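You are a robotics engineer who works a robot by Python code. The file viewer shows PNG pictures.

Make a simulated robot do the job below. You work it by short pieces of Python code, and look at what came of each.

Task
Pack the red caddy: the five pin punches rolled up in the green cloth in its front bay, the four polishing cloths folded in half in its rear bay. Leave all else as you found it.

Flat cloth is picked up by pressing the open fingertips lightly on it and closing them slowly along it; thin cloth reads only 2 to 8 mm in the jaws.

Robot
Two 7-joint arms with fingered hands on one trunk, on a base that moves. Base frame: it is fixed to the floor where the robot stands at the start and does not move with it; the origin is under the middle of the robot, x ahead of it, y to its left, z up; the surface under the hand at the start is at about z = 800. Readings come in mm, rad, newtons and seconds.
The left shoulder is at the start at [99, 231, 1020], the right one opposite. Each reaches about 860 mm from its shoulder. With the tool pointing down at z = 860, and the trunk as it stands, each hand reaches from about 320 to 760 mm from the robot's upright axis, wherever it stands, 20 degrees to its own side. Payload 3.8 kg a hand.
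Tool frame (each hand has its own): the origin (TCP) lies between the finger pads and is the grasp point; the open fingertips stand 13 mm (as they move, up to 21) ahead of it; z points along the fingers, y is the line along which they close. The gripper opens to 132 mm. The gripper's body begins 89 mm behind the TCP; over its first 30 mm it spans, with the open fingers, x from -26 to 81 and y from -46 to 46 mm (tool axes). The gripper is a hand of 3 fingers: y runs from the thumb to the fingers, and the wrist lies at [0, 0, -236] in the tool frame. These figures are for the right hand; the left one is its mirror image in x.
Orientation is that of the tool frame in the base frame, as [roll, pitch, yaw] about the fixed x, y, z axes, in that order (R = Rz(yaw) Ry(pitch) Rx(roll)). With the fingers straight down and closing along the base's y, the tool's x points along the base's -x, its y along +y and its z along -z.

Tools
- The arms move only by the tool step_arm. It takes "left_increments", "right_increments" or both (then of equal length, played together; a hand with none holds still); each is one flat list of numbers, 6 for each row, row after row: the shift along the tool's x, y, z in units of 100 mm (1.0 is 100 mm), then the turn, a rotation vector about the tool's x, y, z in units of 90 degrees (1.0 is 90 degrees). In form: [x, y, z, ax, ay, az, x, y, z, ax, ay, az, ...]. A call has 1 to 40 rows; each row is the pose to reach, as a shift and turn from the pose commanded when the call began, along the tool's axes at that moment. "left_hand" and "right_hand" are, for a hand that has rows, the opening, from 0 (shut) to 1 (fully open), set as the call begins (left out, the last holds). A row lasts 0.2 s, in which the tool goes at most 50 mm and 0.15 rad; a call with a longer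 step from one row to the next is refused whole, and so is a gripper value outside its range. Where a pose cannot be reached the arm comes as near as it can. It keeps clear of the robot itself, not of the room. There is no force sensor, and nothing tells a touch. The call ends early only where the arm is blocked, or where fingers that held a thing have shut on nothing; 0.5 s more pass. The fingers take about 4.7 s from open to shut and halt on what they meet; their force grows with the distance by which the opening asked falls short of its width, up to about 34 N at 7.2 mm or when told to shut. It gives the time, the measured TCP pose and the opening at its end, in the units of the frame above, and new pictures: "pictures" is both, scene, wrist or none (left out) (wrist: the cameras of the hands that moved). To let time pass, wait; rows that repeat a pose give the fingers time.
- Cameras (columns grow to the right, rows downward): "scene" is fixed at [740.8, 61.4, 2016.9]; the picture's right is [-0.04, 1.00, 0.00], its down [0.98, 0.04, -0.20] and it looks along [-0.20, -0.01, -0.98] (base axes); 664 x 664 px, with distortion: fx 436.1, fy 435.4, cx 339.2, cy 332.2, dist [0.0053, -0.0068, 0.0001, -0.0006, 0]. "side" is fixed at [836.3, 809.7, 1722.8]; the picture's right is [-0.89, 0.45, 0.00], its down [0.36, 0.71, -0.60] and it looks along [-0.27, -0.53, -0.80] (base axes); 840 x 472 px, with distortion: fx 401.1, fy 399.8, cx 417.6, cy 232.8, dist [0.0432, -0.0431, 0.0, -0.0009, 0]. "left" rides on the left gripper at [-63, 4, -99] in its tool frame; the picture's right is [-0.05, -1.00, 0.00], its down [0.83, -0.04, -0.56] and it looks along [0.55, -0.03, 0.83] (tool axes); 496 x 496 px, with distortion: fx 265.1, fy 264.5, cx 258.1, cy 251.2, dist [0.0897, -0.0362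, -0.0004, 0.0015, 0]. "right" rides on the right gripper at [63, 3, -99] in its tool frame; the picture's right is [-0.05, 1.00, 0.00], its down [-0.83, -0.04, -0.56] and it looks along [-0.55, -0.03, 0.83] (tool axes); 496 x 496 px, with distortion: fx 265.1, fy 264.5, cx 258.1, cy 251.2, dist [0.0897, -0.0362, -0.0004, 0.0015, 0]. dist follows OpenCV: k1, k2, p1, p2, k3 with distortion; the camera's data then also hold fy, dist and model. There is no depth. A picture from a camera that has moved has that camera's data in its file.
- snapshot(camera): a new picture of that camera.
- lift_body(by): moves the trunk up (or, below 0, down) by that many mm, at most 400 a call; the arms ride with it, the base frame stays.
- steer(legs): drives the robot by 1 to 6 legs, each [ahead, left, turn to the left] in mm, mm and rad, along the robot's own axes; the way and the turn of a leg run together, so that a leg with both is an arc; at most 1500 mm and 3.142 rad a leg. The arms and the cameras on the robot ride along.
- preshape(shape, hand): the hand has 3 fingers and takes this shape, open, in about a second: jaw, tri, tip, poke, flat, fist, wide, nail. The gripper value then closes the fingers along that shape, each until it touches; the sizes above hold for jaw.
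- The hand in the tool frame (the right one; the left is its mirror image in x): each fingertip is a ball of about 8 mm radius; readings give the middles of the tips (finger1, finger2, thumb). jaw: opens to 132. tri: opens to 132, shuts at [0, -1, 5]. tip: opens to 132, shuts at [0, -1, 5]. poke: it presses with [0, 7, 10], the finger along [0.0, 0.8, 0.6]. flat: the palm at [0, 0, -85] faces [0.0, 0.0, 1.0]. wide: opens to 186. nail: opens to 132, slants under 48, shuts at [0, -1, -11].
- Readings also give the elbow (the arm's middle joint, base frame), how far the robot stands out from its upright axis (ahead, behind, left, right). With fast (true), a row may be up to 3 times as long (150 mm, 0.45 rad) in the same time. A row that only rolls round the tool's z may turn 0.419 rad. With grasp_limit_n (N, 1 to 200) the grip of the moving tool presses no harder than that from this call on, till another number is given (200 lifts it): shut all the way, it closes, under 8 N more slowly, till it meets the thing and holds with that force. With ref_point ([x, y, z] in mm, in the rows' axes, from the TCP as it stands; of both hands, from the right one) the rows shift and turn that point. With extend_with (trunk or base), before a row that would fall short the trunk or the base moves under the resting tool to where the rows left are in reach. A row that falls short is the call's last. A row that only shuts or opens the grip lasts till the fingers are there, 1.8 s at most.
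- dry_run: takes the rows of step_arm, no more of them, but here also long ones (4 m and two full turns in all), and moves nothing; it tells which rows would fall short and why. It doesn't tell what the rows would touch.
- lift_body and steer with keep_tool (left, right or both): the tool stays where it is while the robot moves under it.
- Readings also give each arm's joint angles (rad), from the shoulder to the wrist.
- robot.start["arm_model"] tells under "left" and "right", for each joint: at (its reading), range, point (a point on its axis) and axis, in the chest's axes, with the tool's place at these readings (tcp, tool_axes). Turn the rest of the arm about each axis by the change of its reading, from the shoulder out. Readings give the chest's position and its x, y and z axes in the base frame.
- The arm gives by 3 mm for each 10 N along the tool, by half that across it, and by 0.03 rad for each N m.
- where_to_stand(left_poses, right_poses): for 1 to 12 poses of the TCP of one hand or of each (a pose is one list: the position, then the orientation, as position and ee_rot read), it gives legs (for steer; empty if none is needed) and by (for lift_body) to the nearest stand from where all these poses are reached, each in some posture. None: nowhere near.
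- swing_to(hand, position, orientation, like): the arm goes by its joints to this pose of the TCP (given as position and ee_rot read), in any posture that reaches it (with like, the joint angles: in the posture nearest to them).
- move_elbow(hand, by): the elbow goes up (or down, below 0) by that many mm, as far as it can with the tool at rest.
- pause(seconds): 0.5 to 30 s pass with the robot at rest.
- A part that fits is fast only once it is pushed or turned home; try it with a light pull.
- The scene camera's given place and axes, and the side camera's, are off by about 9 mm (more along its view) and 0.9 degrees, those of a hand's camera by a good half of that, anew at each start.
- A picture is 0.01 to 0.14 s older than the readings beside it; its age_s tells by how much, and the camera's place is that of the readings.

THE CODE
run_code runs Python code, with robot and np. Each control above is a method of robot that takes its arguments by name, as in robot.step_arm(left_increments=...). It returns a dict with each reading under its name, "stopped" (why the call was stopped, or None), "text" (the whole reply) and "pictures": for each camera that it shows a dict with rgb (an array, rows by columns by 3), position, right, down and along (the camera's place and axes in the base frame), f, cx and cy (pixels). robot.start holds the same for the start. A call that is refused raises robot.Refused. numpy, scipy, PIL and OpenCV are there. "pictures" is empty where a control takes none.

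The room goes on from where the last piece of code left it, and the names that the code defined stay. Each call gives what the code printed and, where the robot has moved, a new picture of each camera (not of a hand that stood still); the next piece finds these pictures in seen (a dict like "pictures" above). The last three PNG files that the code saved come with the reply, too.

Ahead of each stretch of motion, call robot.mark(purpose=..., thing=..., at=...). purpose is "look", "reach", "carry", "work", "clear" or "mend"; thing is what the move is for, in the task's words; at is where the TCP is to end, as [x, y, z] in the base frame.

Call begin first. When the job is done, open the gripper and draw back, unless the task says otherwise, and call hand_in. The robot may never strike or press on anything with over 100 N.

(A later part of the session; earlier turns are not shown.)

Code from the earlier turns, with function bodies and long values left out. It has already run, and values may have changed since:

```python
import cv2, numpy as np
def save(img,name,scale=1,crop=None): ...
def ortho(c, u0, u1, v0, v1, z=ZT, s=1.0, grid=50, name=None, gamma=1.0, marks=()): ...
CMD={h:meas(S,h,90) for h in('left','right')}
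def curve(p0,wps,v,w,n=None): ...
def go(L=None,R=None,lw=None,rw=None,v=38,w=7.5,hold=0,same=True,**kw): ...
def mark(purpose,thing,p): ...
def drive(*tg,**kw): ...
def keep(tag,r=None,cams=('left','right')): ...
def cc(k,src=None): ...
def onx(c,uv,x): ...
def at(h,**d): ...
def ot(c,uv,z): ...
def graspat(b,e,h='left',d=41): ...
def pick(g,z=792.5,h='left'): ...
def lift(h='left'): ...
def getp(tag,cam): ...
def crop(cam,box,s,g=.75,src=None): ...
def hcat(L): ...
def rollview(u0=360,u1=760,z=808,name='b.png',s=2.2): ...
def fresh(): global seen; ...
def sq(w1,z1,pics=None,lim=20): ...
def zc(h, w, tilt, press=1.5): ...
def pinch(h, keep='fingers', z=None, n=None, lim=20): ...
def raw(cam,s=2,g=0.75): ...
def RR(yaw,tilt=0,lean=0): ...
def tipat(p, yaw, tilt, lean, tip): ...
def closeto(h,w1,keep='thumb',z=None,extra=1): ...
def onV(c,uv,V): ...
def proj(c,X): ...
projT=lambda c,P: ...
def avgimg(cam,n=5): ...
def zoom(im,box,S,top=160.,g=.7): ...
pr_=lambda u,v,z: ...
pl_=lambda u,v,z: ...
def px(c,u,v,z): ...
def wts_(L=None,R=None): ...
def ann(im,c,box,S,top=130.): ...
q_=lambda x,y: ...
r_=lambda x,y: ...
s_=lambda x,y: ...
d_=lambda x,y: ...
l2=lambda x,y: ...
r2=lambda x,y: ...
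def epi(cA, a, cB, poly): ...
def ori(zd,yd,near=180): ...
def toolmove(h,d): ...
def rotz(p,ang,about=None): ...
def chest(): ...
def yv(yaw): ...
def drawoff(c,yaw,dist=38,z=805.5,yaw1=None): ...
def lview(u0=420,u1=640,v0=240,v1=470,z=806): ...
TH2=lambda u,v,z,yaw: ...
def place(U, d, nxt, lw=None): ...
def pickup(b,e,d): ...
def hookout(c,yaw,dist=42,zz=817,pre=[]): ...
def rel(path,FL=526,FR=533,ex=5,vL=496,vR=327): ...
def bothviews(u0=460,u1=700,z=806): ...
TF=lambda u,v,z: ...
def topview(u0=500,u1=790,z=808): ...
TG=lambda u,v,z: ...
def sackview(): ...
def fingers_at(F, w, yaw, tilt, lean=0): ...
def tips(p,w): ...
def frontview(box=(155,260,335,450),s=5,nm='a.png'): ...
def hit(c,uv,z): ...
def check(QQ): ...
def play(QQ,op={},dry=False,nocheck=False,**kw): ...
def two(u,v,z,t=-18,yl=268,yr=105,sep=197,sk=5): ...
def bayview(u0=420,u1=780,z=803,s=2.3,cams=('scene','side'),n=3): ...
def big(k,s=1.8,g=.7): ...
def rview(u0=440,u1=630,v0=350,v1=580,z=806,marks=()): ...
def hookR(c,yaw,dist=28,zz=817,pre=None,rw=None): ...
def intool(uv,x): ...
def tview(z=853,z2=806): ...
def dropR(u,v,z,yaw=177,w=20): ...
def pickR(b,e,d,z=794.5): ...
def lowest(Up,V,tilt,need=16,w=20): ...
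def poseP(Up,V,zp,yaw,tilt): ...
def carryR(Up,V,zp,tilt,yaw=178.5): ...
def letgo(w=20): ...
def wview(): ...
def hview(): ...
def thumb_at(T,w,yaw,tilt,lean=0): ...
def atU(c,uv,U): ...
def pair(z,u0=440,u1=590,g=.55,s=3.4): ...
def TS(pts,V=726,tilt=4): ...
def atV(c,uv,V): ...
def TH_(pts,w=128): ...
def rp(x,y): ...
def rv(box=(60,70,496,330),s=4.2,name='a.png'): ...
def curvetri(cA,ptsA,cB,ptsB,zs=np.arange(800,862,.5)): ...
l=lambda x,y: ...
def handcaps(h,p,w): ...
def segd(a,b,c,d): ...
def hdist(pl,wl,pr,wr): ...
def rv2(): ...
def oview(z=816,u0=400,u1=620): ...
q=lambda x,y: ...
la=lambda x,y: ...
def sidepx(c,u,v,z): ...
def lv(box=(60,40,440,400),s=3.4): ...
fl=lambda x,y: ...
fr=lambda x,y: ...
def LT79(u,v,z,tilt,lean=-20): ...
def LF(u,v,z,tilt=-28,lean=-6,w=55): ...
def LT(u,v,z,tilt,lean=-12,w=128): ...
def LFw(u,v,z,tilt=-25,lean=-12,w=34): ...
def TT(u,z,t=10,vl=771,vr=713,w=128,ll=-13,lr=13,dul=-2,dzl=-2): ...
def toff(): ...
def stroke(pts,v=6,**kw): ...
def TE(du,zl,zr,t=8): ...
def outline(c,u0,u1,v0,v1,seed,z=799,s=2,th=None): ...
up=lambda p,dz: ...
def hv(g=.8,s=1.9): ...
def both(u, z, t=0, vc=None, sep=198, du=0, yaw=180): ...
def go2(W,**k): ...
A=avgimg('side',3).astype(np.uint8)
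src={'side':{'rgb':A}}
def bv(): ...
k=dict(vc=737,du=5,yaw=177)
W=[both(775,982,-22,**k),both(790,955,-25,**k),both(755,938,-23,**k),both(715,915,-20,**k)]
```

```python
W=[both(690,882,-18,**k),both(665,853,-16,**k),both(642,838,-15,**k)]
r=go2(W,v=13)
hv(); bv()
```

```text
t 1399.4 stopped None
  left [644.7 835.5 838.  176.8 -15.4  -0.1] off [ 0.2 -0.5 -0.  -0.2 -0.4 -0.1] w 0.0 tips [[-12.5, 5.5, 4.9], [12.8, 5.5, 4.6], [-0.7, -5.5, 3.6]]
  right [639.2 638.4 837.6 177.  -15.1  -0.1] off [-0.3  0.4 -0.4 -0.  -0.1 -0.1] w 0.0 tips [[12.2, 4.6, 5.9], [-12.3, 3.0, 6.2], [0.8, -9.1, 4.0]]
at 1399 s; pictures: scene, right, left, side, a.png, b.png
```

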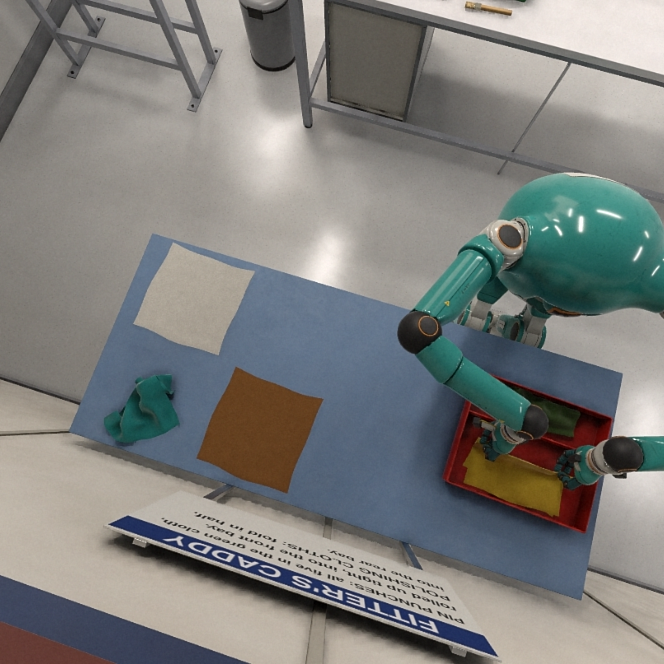

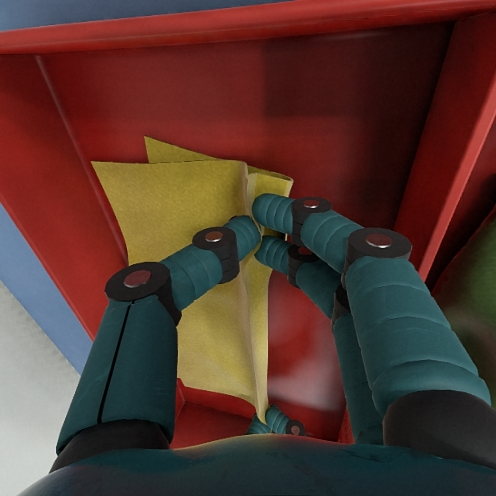

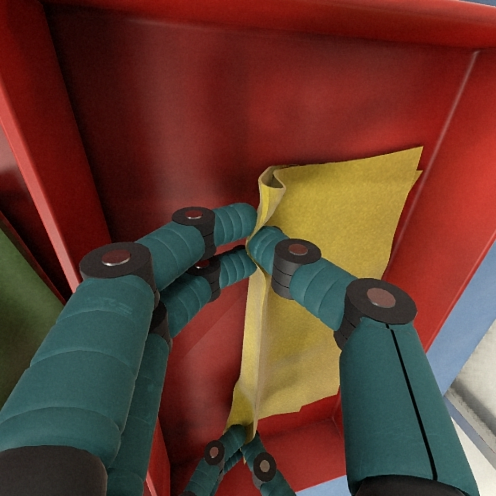

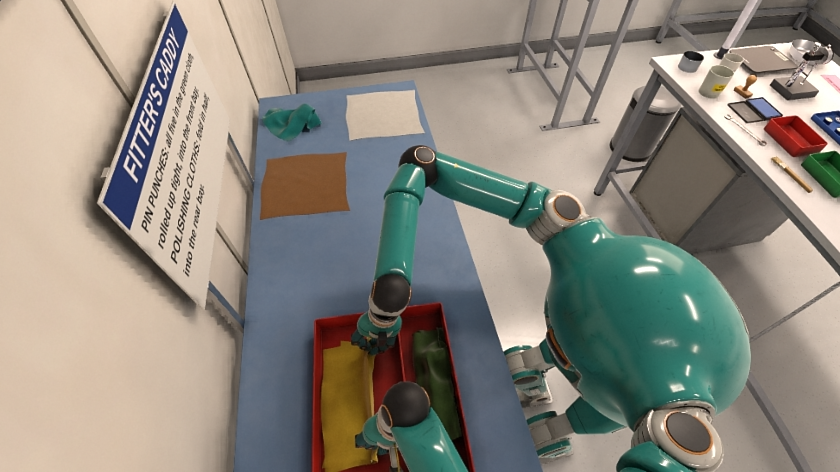

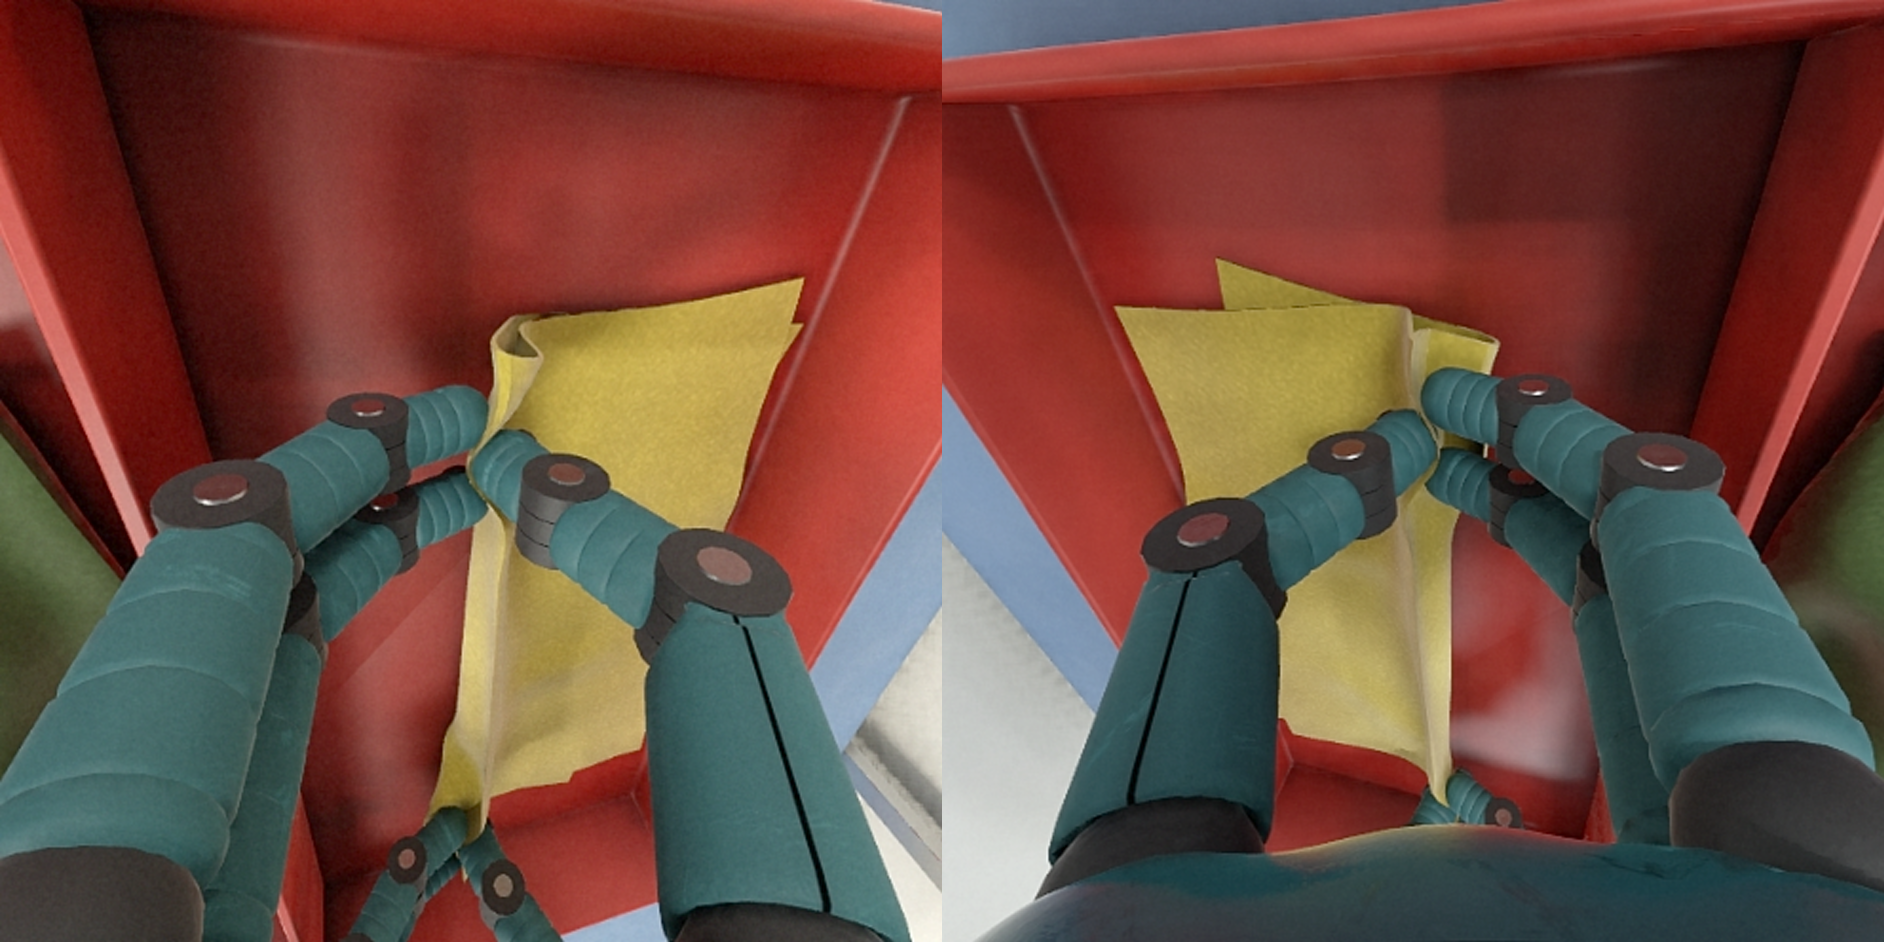

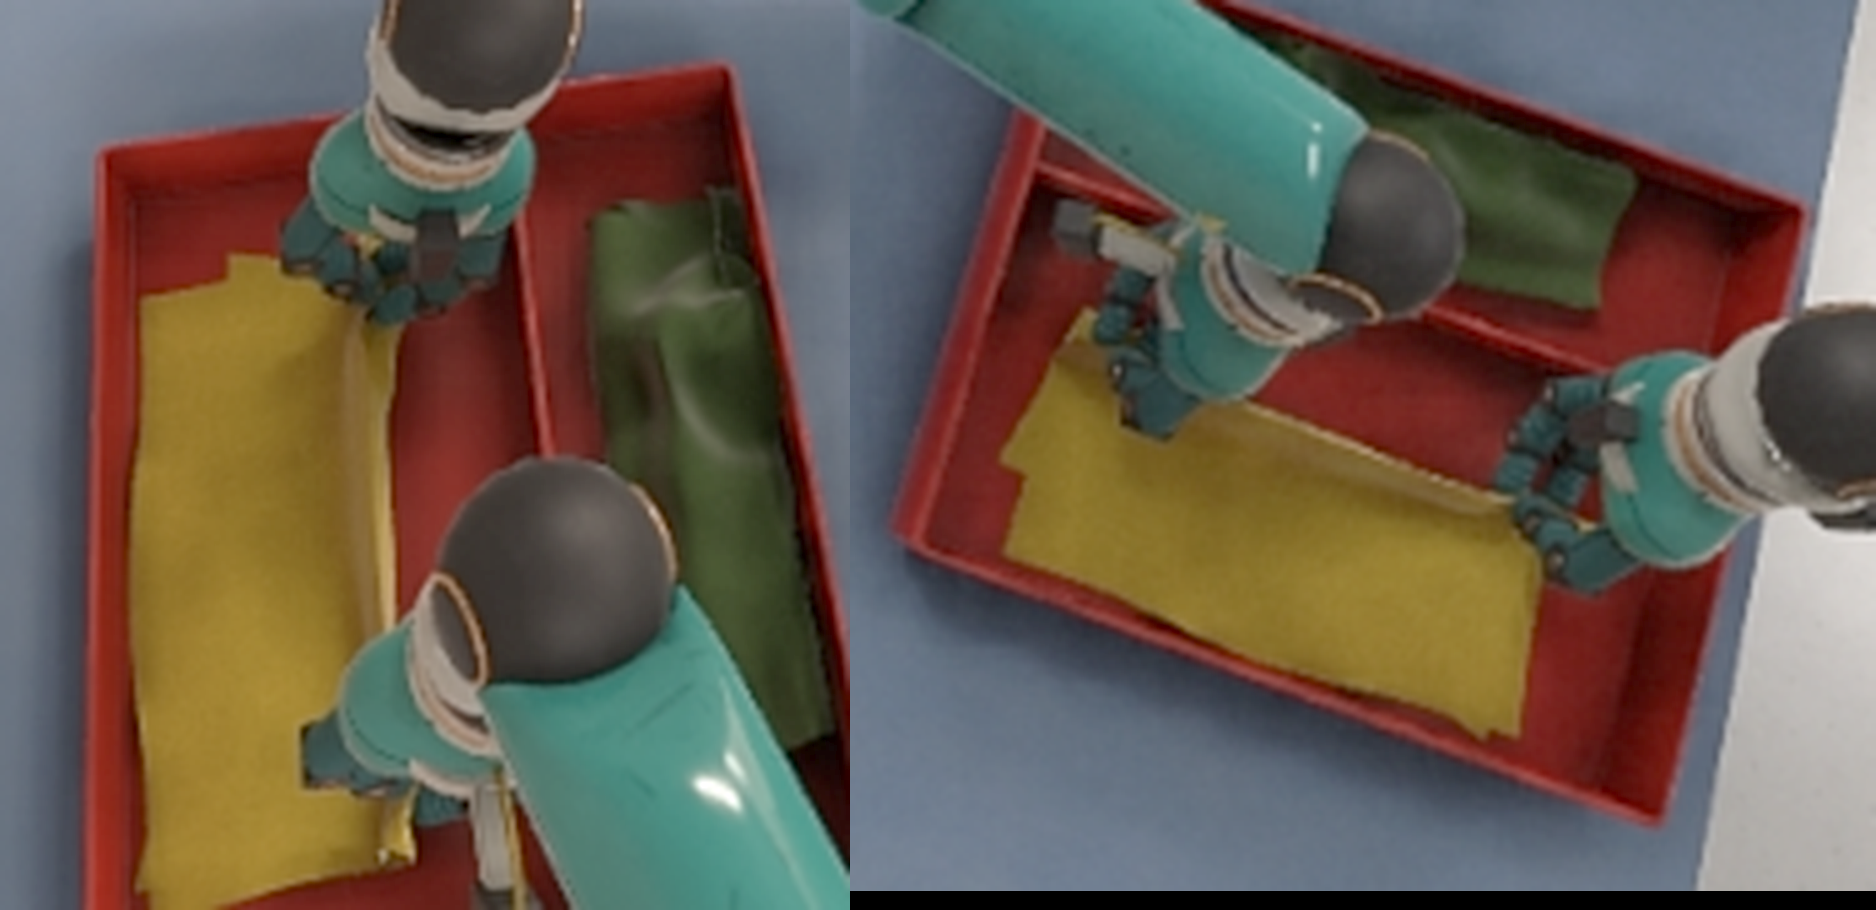

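```python
cr=cc('right'); cl=cc('left')
print('R top',ot(cr,rp(1115,307),805),'R bottom',ot(cr,rp(1217,259),803),'bulge',ot(cr,rp(1500,340),815),ot(cr,rp(1500,340),825))
print('L top',ot(cl,(803/1.9,277/1.9),805),'L bottom',ot(cl,(802/1.9,323/1.9),803))
c=dict(cc('side')); c['rgb']=avgimg('side',6).astype(np.uint8); A=ortho(c,560,790,560,920,z=804,s=2.6,grid=20,gamma=.8)
c=dict(cc('scene')); c['rgb']=avgimg('scene',6).astype(np.uint8); B=ortho(c,560,790,560,920,z=804,s=2.6,grid=20,gamma=.8)
save(hcat([A,B]),'b.png')
save(hcat([crop('right',(190,120,340,290),6,g=.8),crop('left',(200,130,330,300),6,g=.8)]),'a.png')
```

```text
R top [750.3 611.9 805. ] R bottom [709.5 599.6 803. ] bulge [626.8 619.4 815. ] [625.1 615.9 825. ]
L top [750.3 863.6 805. ] L bottom [757.8 849.1 803. ]
at 1399 s; pictures: b.png, a.png
```

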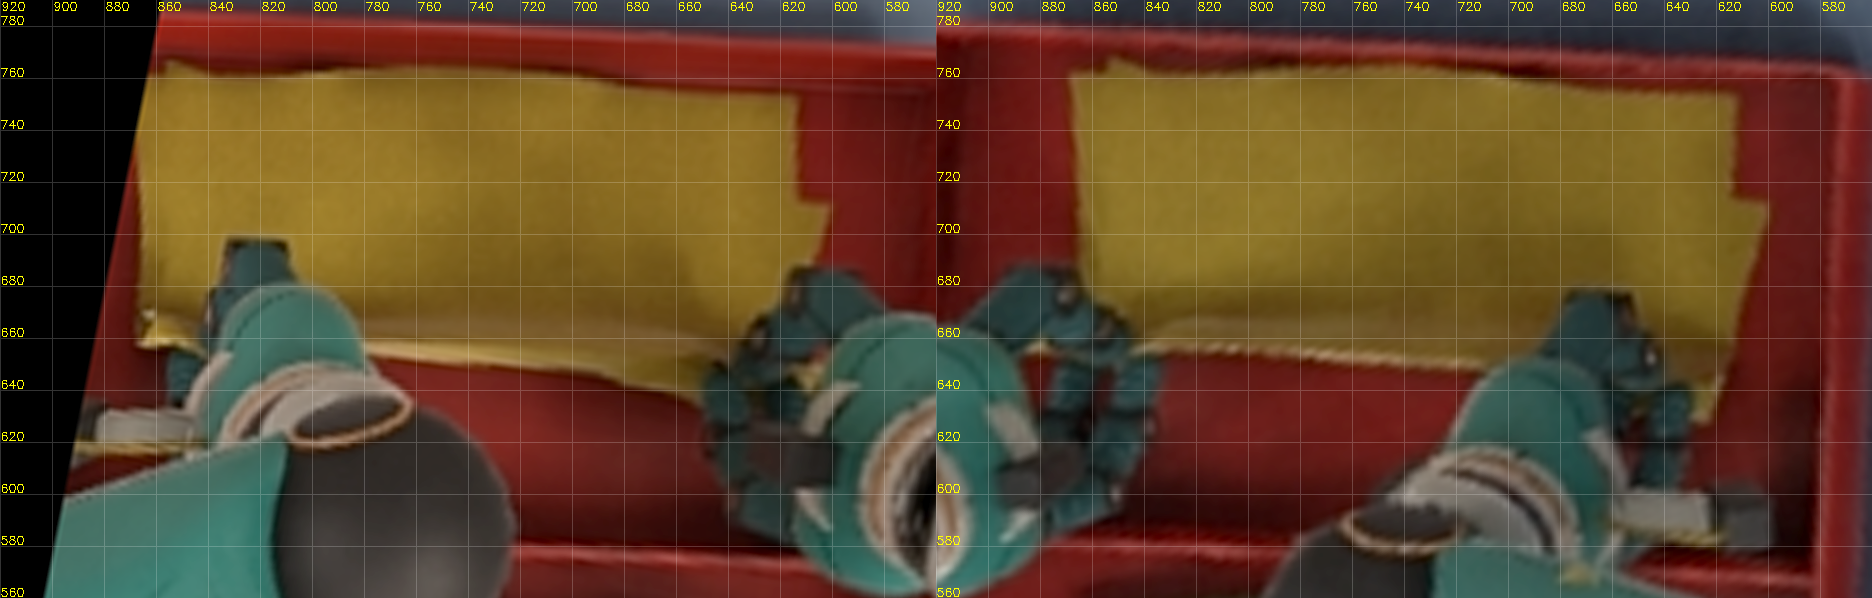

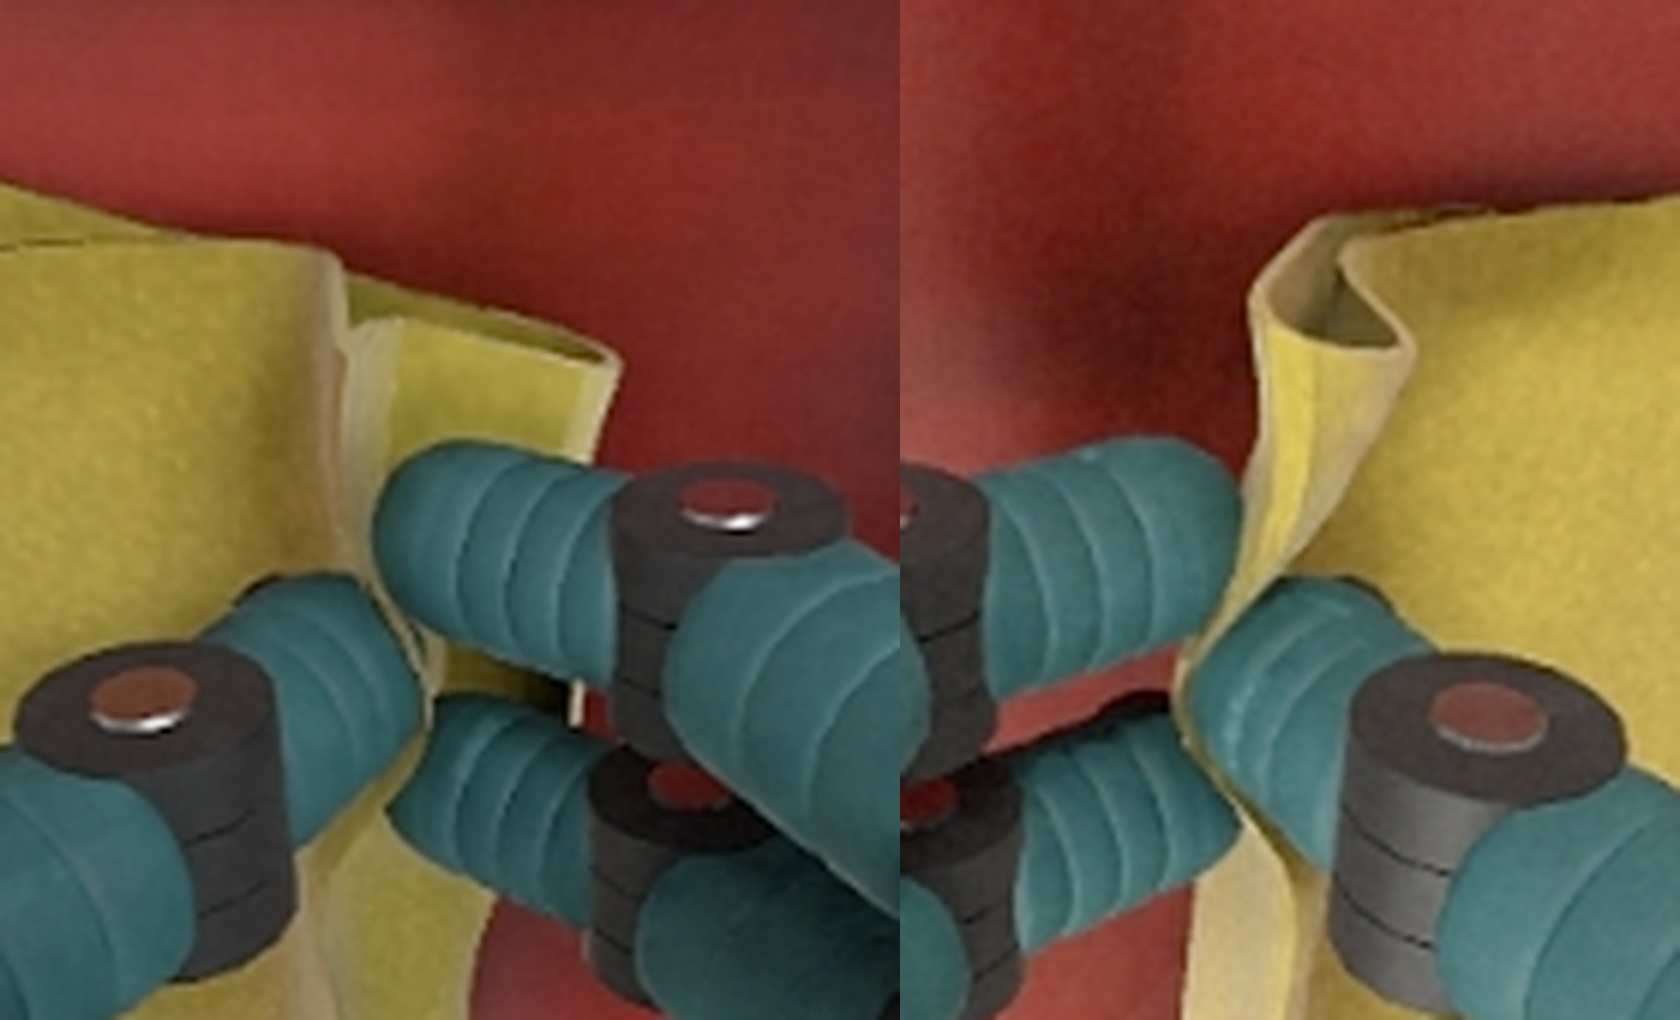

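```python
W=[both(645,880,-12,**k),both(615,945,-7,**k),both(572,982,-2,**k),both(556,962,2,**k)]
W2=[both(598,940,4,**k),both(638,915,6,**k),both(666,882,7,**k),both(690,855,7,**k),both(712,840,7,**k)]
go2(W+W2,v=22,dry=True)
mark('mend','yellow polishing cloth',W2[-1][1])
r=go2(W+W2[:2],v=19)
hv(); bv()
```

```text
21 rows: every row is in reach
left fingertips at the last pose, as now bent (base frame): [[911.0, 625.0, 836.0], [905.0, 602.0, 835.0], [919.0, 610.0, 835.0]]
right fingertips at the last pose, as now bent (base frame): [[847.0, 412.0, 835.0], [855.0, 435.0, 834.0], [863.0, 419.0, 835.0]]
t 1403.4 stopped None
  left [641.3 835.1 915.2 176.8   5.9   0.2] off [ 0.8 -0.9  0.2 -0.2 -0.1  0.2] w 0.0 tips [[-12.5, 5.5, 4.9], [12.8, 5.5, 4.6], [-0.7, -5.5, 3.6]]
  right [635.4 638.7 914.  177.2   5.9   0. ] off [-0.1  0.7 -1.   0.2 -0.1  0. ] w 0.0 tips [[12.2, 4.6, 5.9], [-12.2, 3.0, 4.4], [0.8, -9.1, 4.0]]
at 1404 s; pictures: scene, right, left, side, a.png, b.png
```

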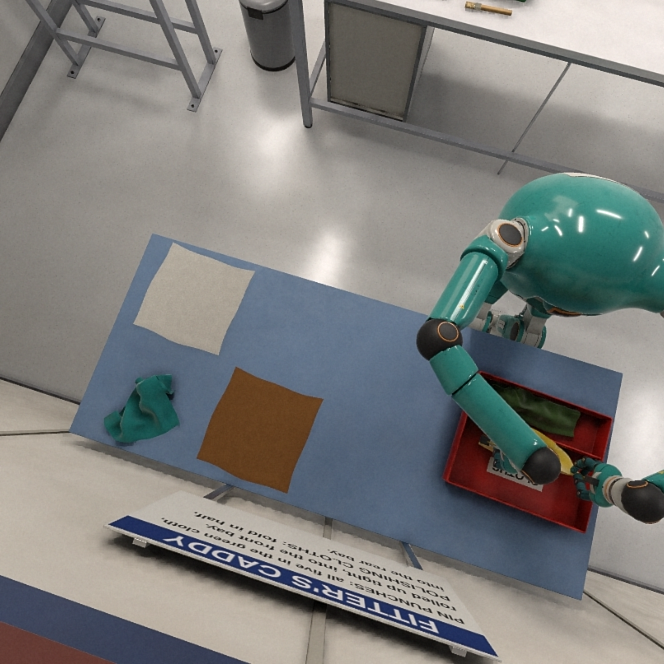

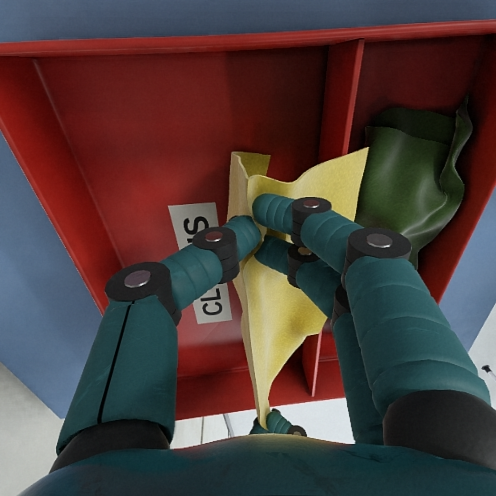

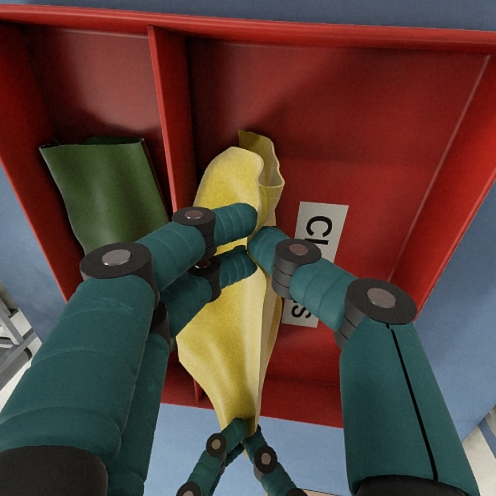

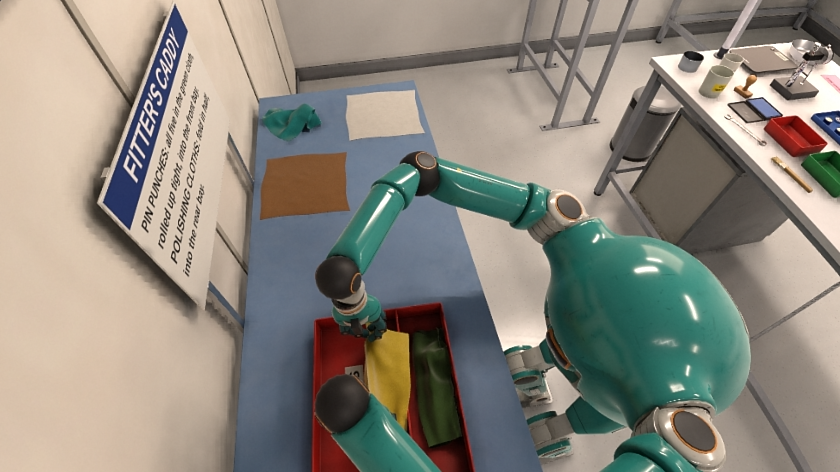

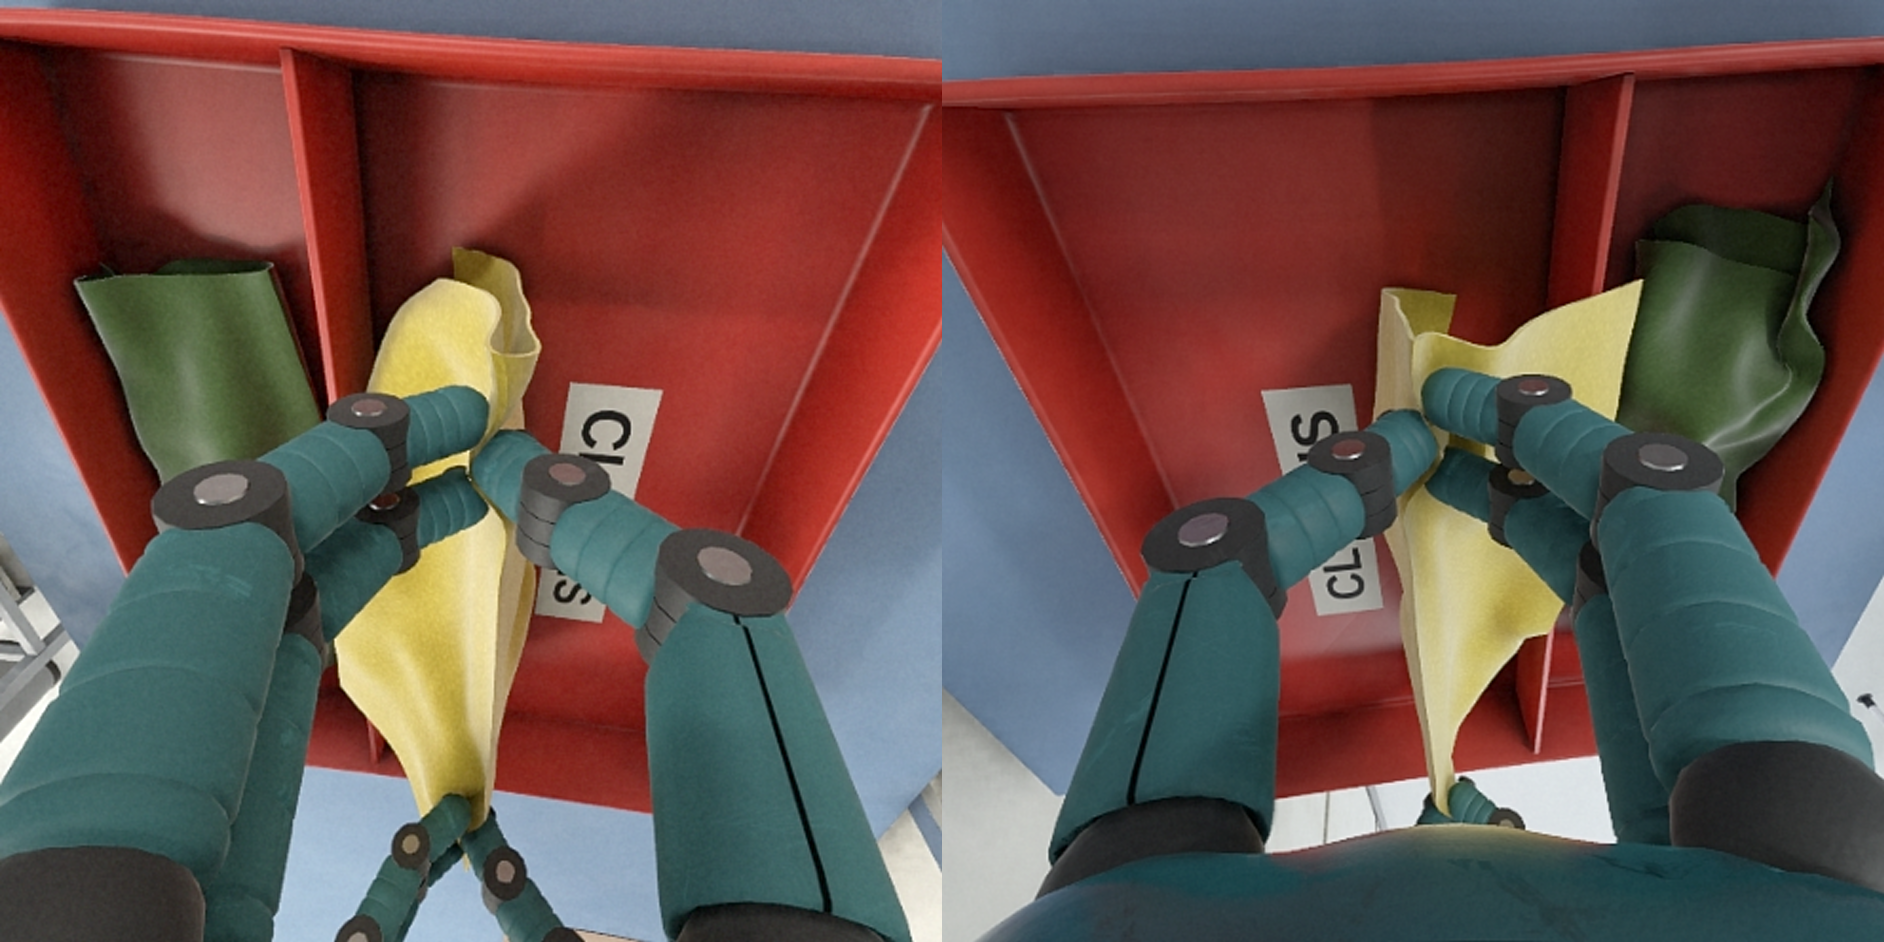

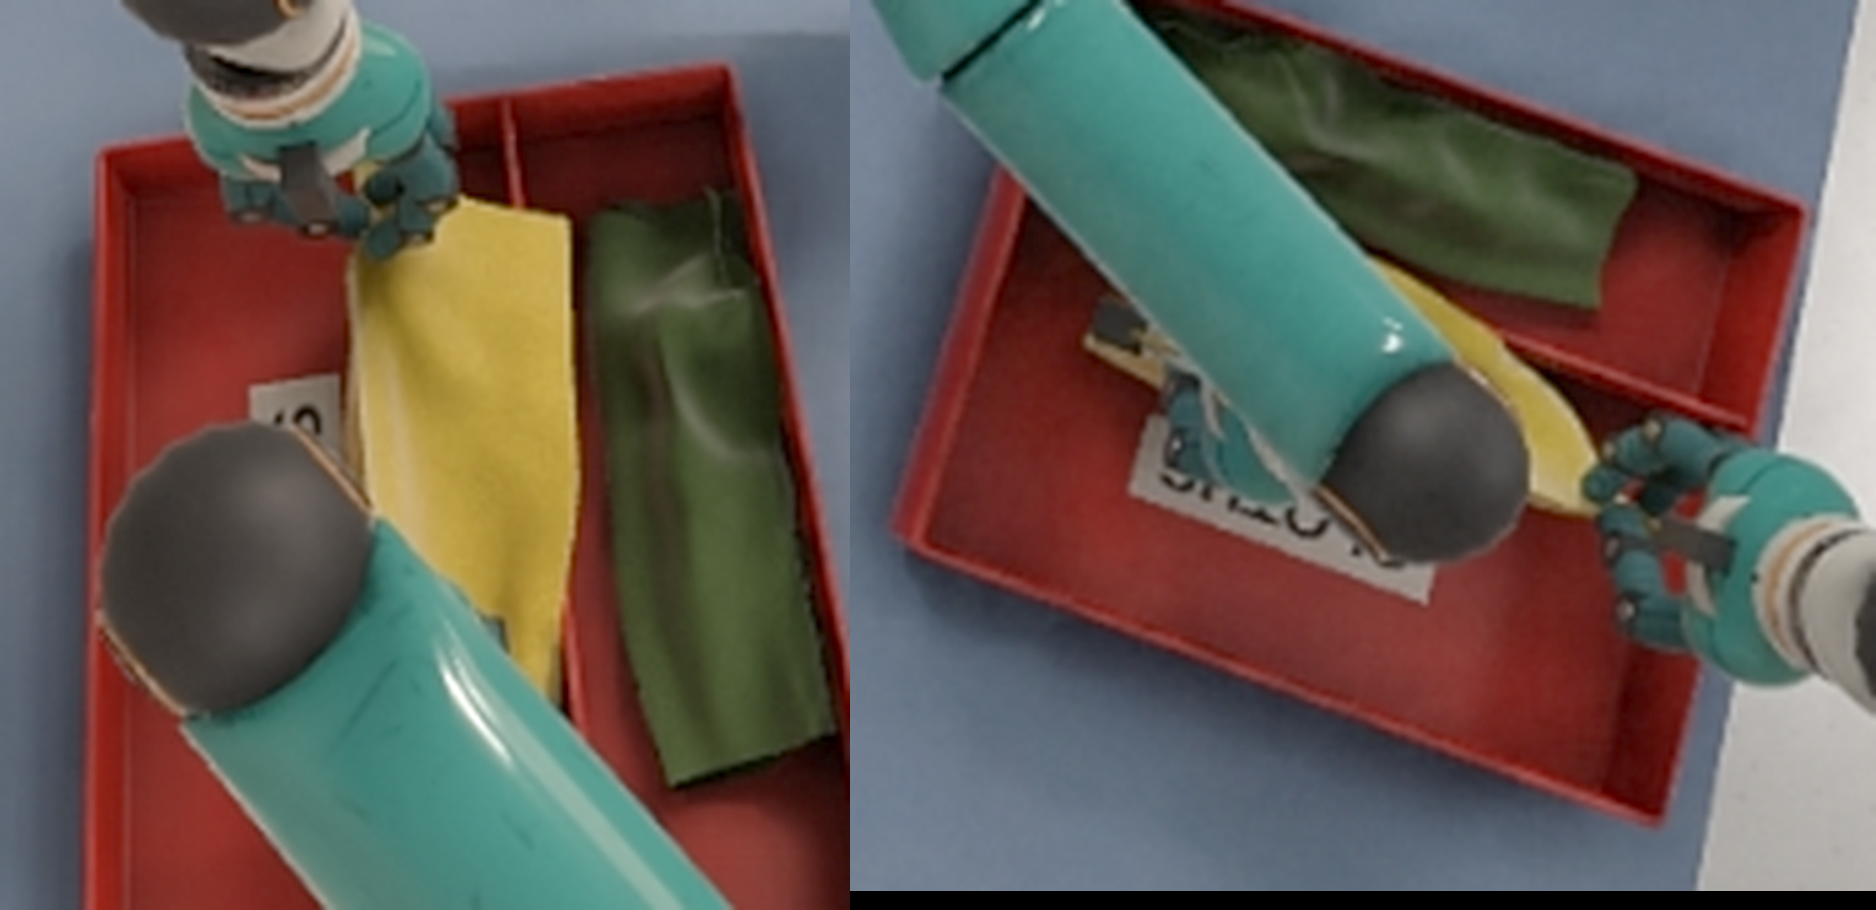

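```python
W=[both(662,905,6,**k),both(686,880,7,**k),both(704,855,7,**k),both(715,840,7,**k)]
r=go2(W,v=13)
hv(); bv()
```

```text
t 1406.2 stopped None
  left [717.8 835.3 839.4 176.8   7.    0.2] off [ 0.3 -0.7 -0.6 -0.2  0.   0.2] w 0.0 tips [[-12.5, 5.5, 4.9], [12.8, 5.5, 4.6], [-0.7, -5.5, 3.6]]
  right [712.6 638.1 839.5 177.1   6.9  -0.3] off [ 0.1  0.1 -0.5  0.1 -0.1 -0.3] w 0.0 tips [[12.2, 4.6, 5.9], [-12.2, 3.0, 4.4], [0.8, -9.1, 4.0]]
at 1406 s; pictures: scene, right, left, side, a.png, b.png
```

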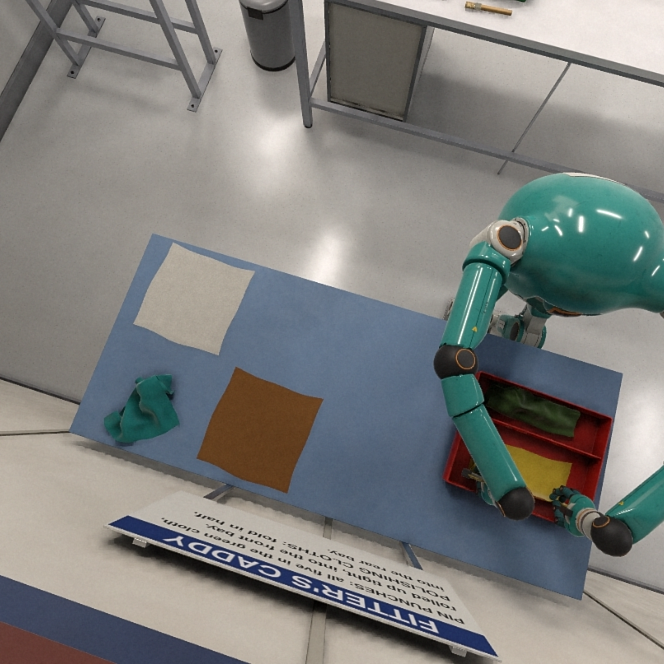

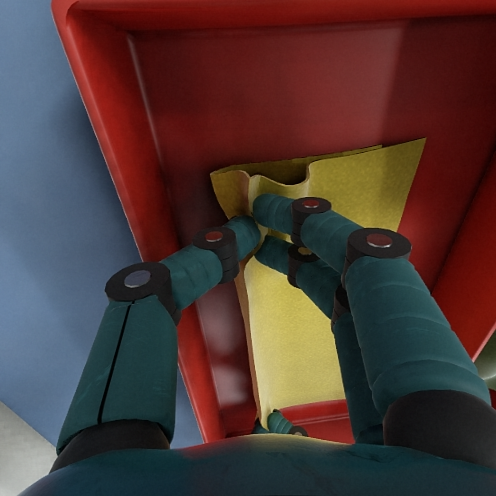

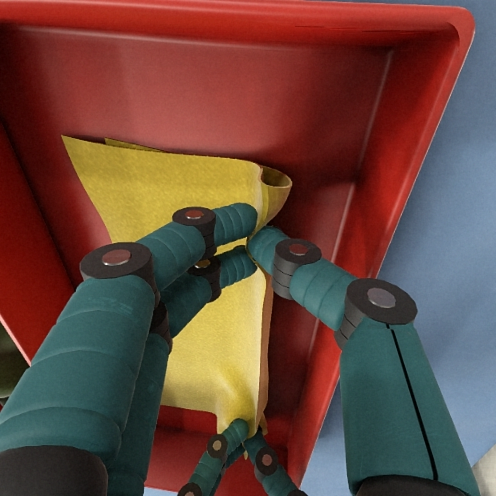

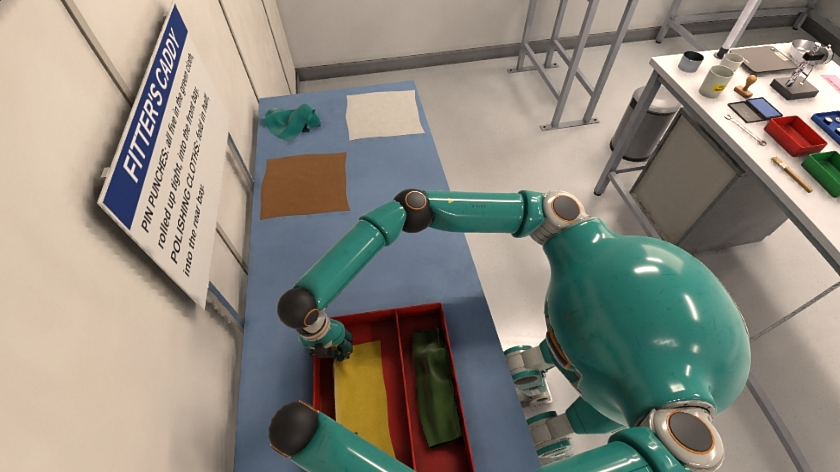

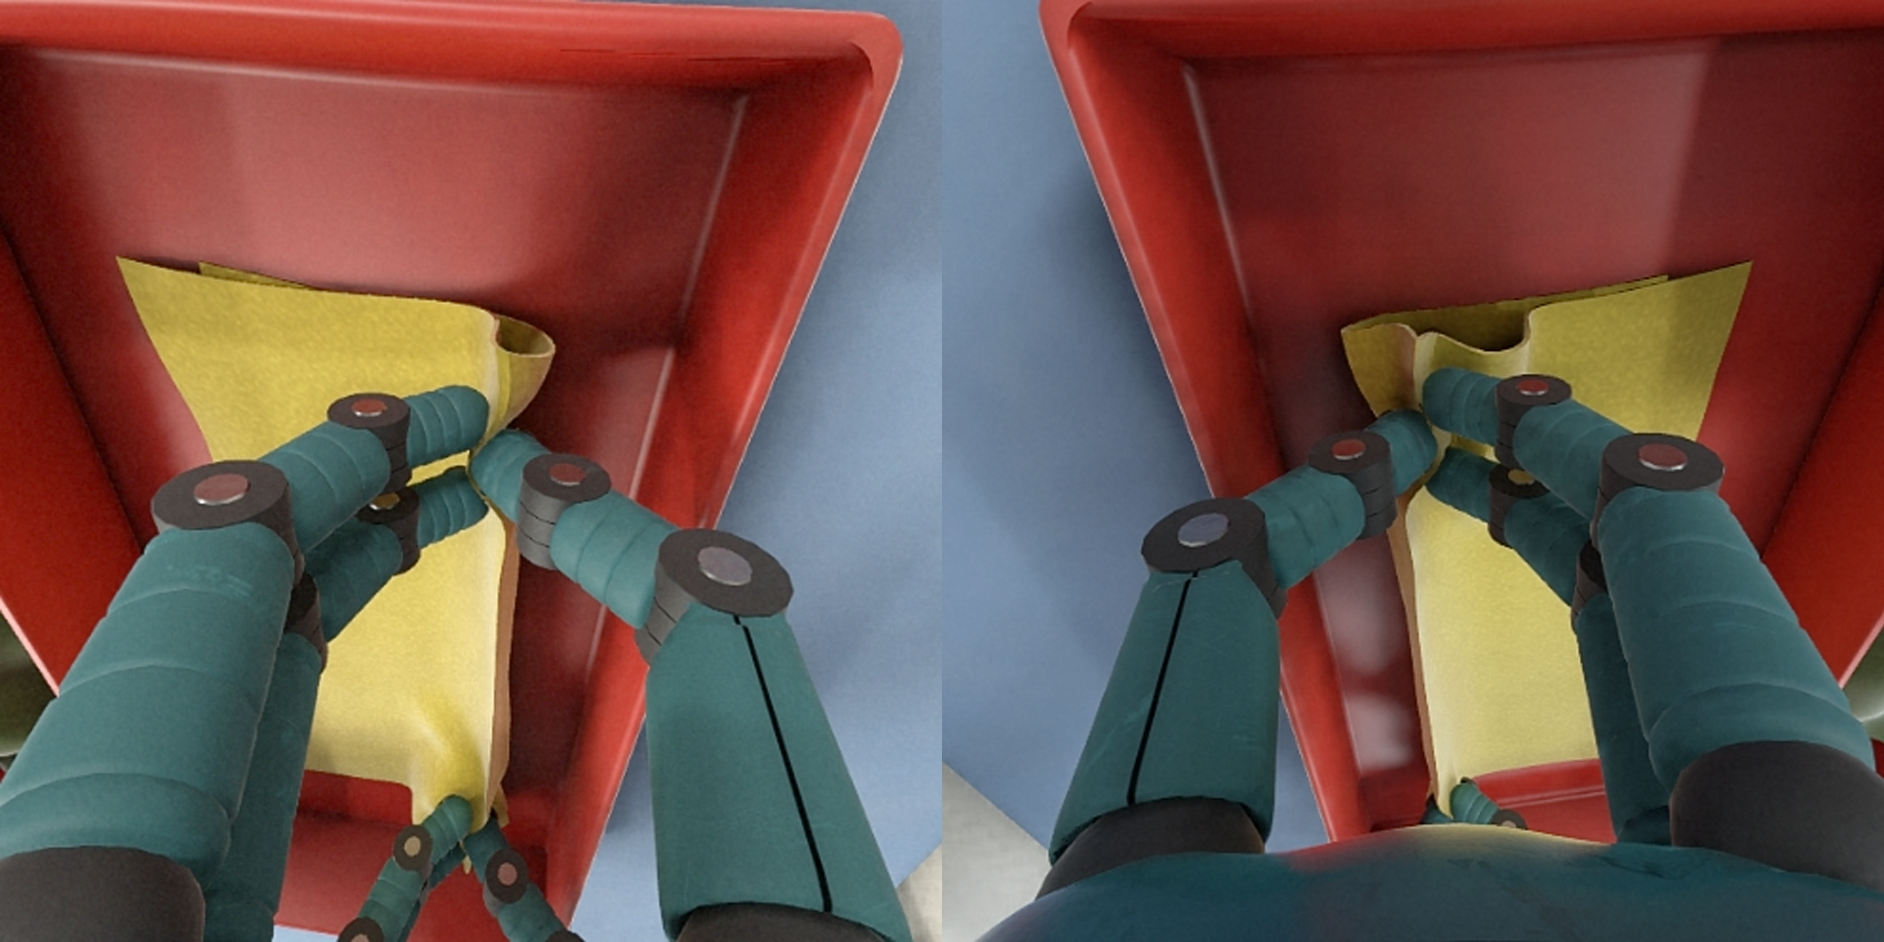

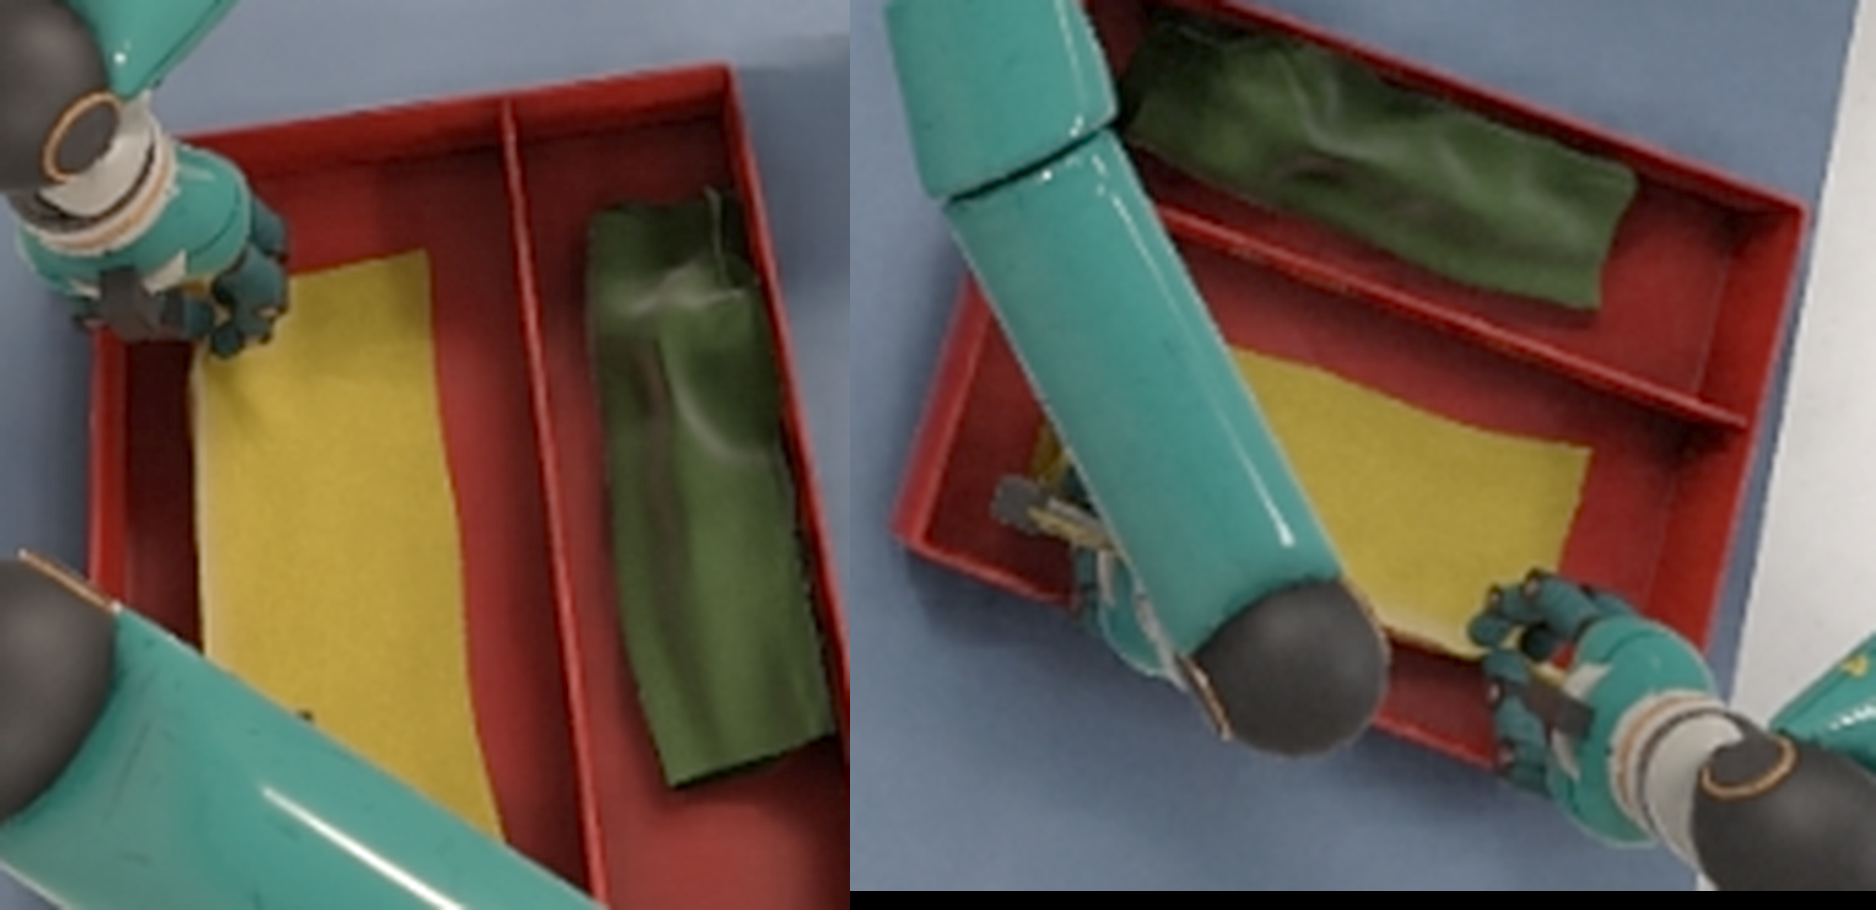

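```python
cr=cc('right'); cl=cc('left'); lp=lambda x,y:(x/1.9,y/1.9)
print('R top',ot(cr,rp(1752,261),805),'R bottom',ot(cr,rp(1668,275),803),'bulge',ot(cr,rp(1341,328),805))
print('L top',ot(cl,lp(117,256),805),'L bottom',ot(cl,lp(199,262),803), ot(cl,lp(555,347),820))
```

```text
R top [619.2 614.5 805. ] R bottom [640.9 615.2 803. ] bulge [732.4 616.2 805. ]
L top [618.7 871.8 805. ] L bottom [639.2 870.9 803. ] [733.2 858.6 820. ]
at 1406 s; pictures: none, as the robot has not moved
```

```python
W=[both(718,838,7,**k),both(721,839,7,**k),both(727,852,5,**k),both(730,885,0,**k),both(715,935,-5,**k)]
mark('clear','yellow polishing cloth',W[-1][1])
Q={h:np.vstack([curve(CMD[h],[w[i] for w in W[:2]],5,5,4),curve(W[1][i],[w[i] for w in W[2:]],16,5,9)]) for i,h in enumerate(('left','right'))}
r=play(Q,{'left':22,'right':22})
hv(); bv()
```

```text
t 1410.1 stopped None
  left [718.4 834.7 934.2 176.9  -4.9   0.3] off [ 0.9 -1.3 -0.8 -0.1  0.1  0.3] w 22.9 tips [[-12.2, 18.7, 5.0], [12.7, 19.6, 5.5], [0.4, -20.6, 4.6]]
  right [712.6 637.8 934.7 176.9  -5.2   0.2] off [ 0.1 -0.2 -0.3 -0.1 -0.2  0.2] w 22.3 tips [[11.3, 18.5, 5.7], [-11.9, 18.8, 5.4], [0.1, -20.3, 4.0]]
at 1410 s; pictures: scene, right, left, side, a.png, b.png
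```

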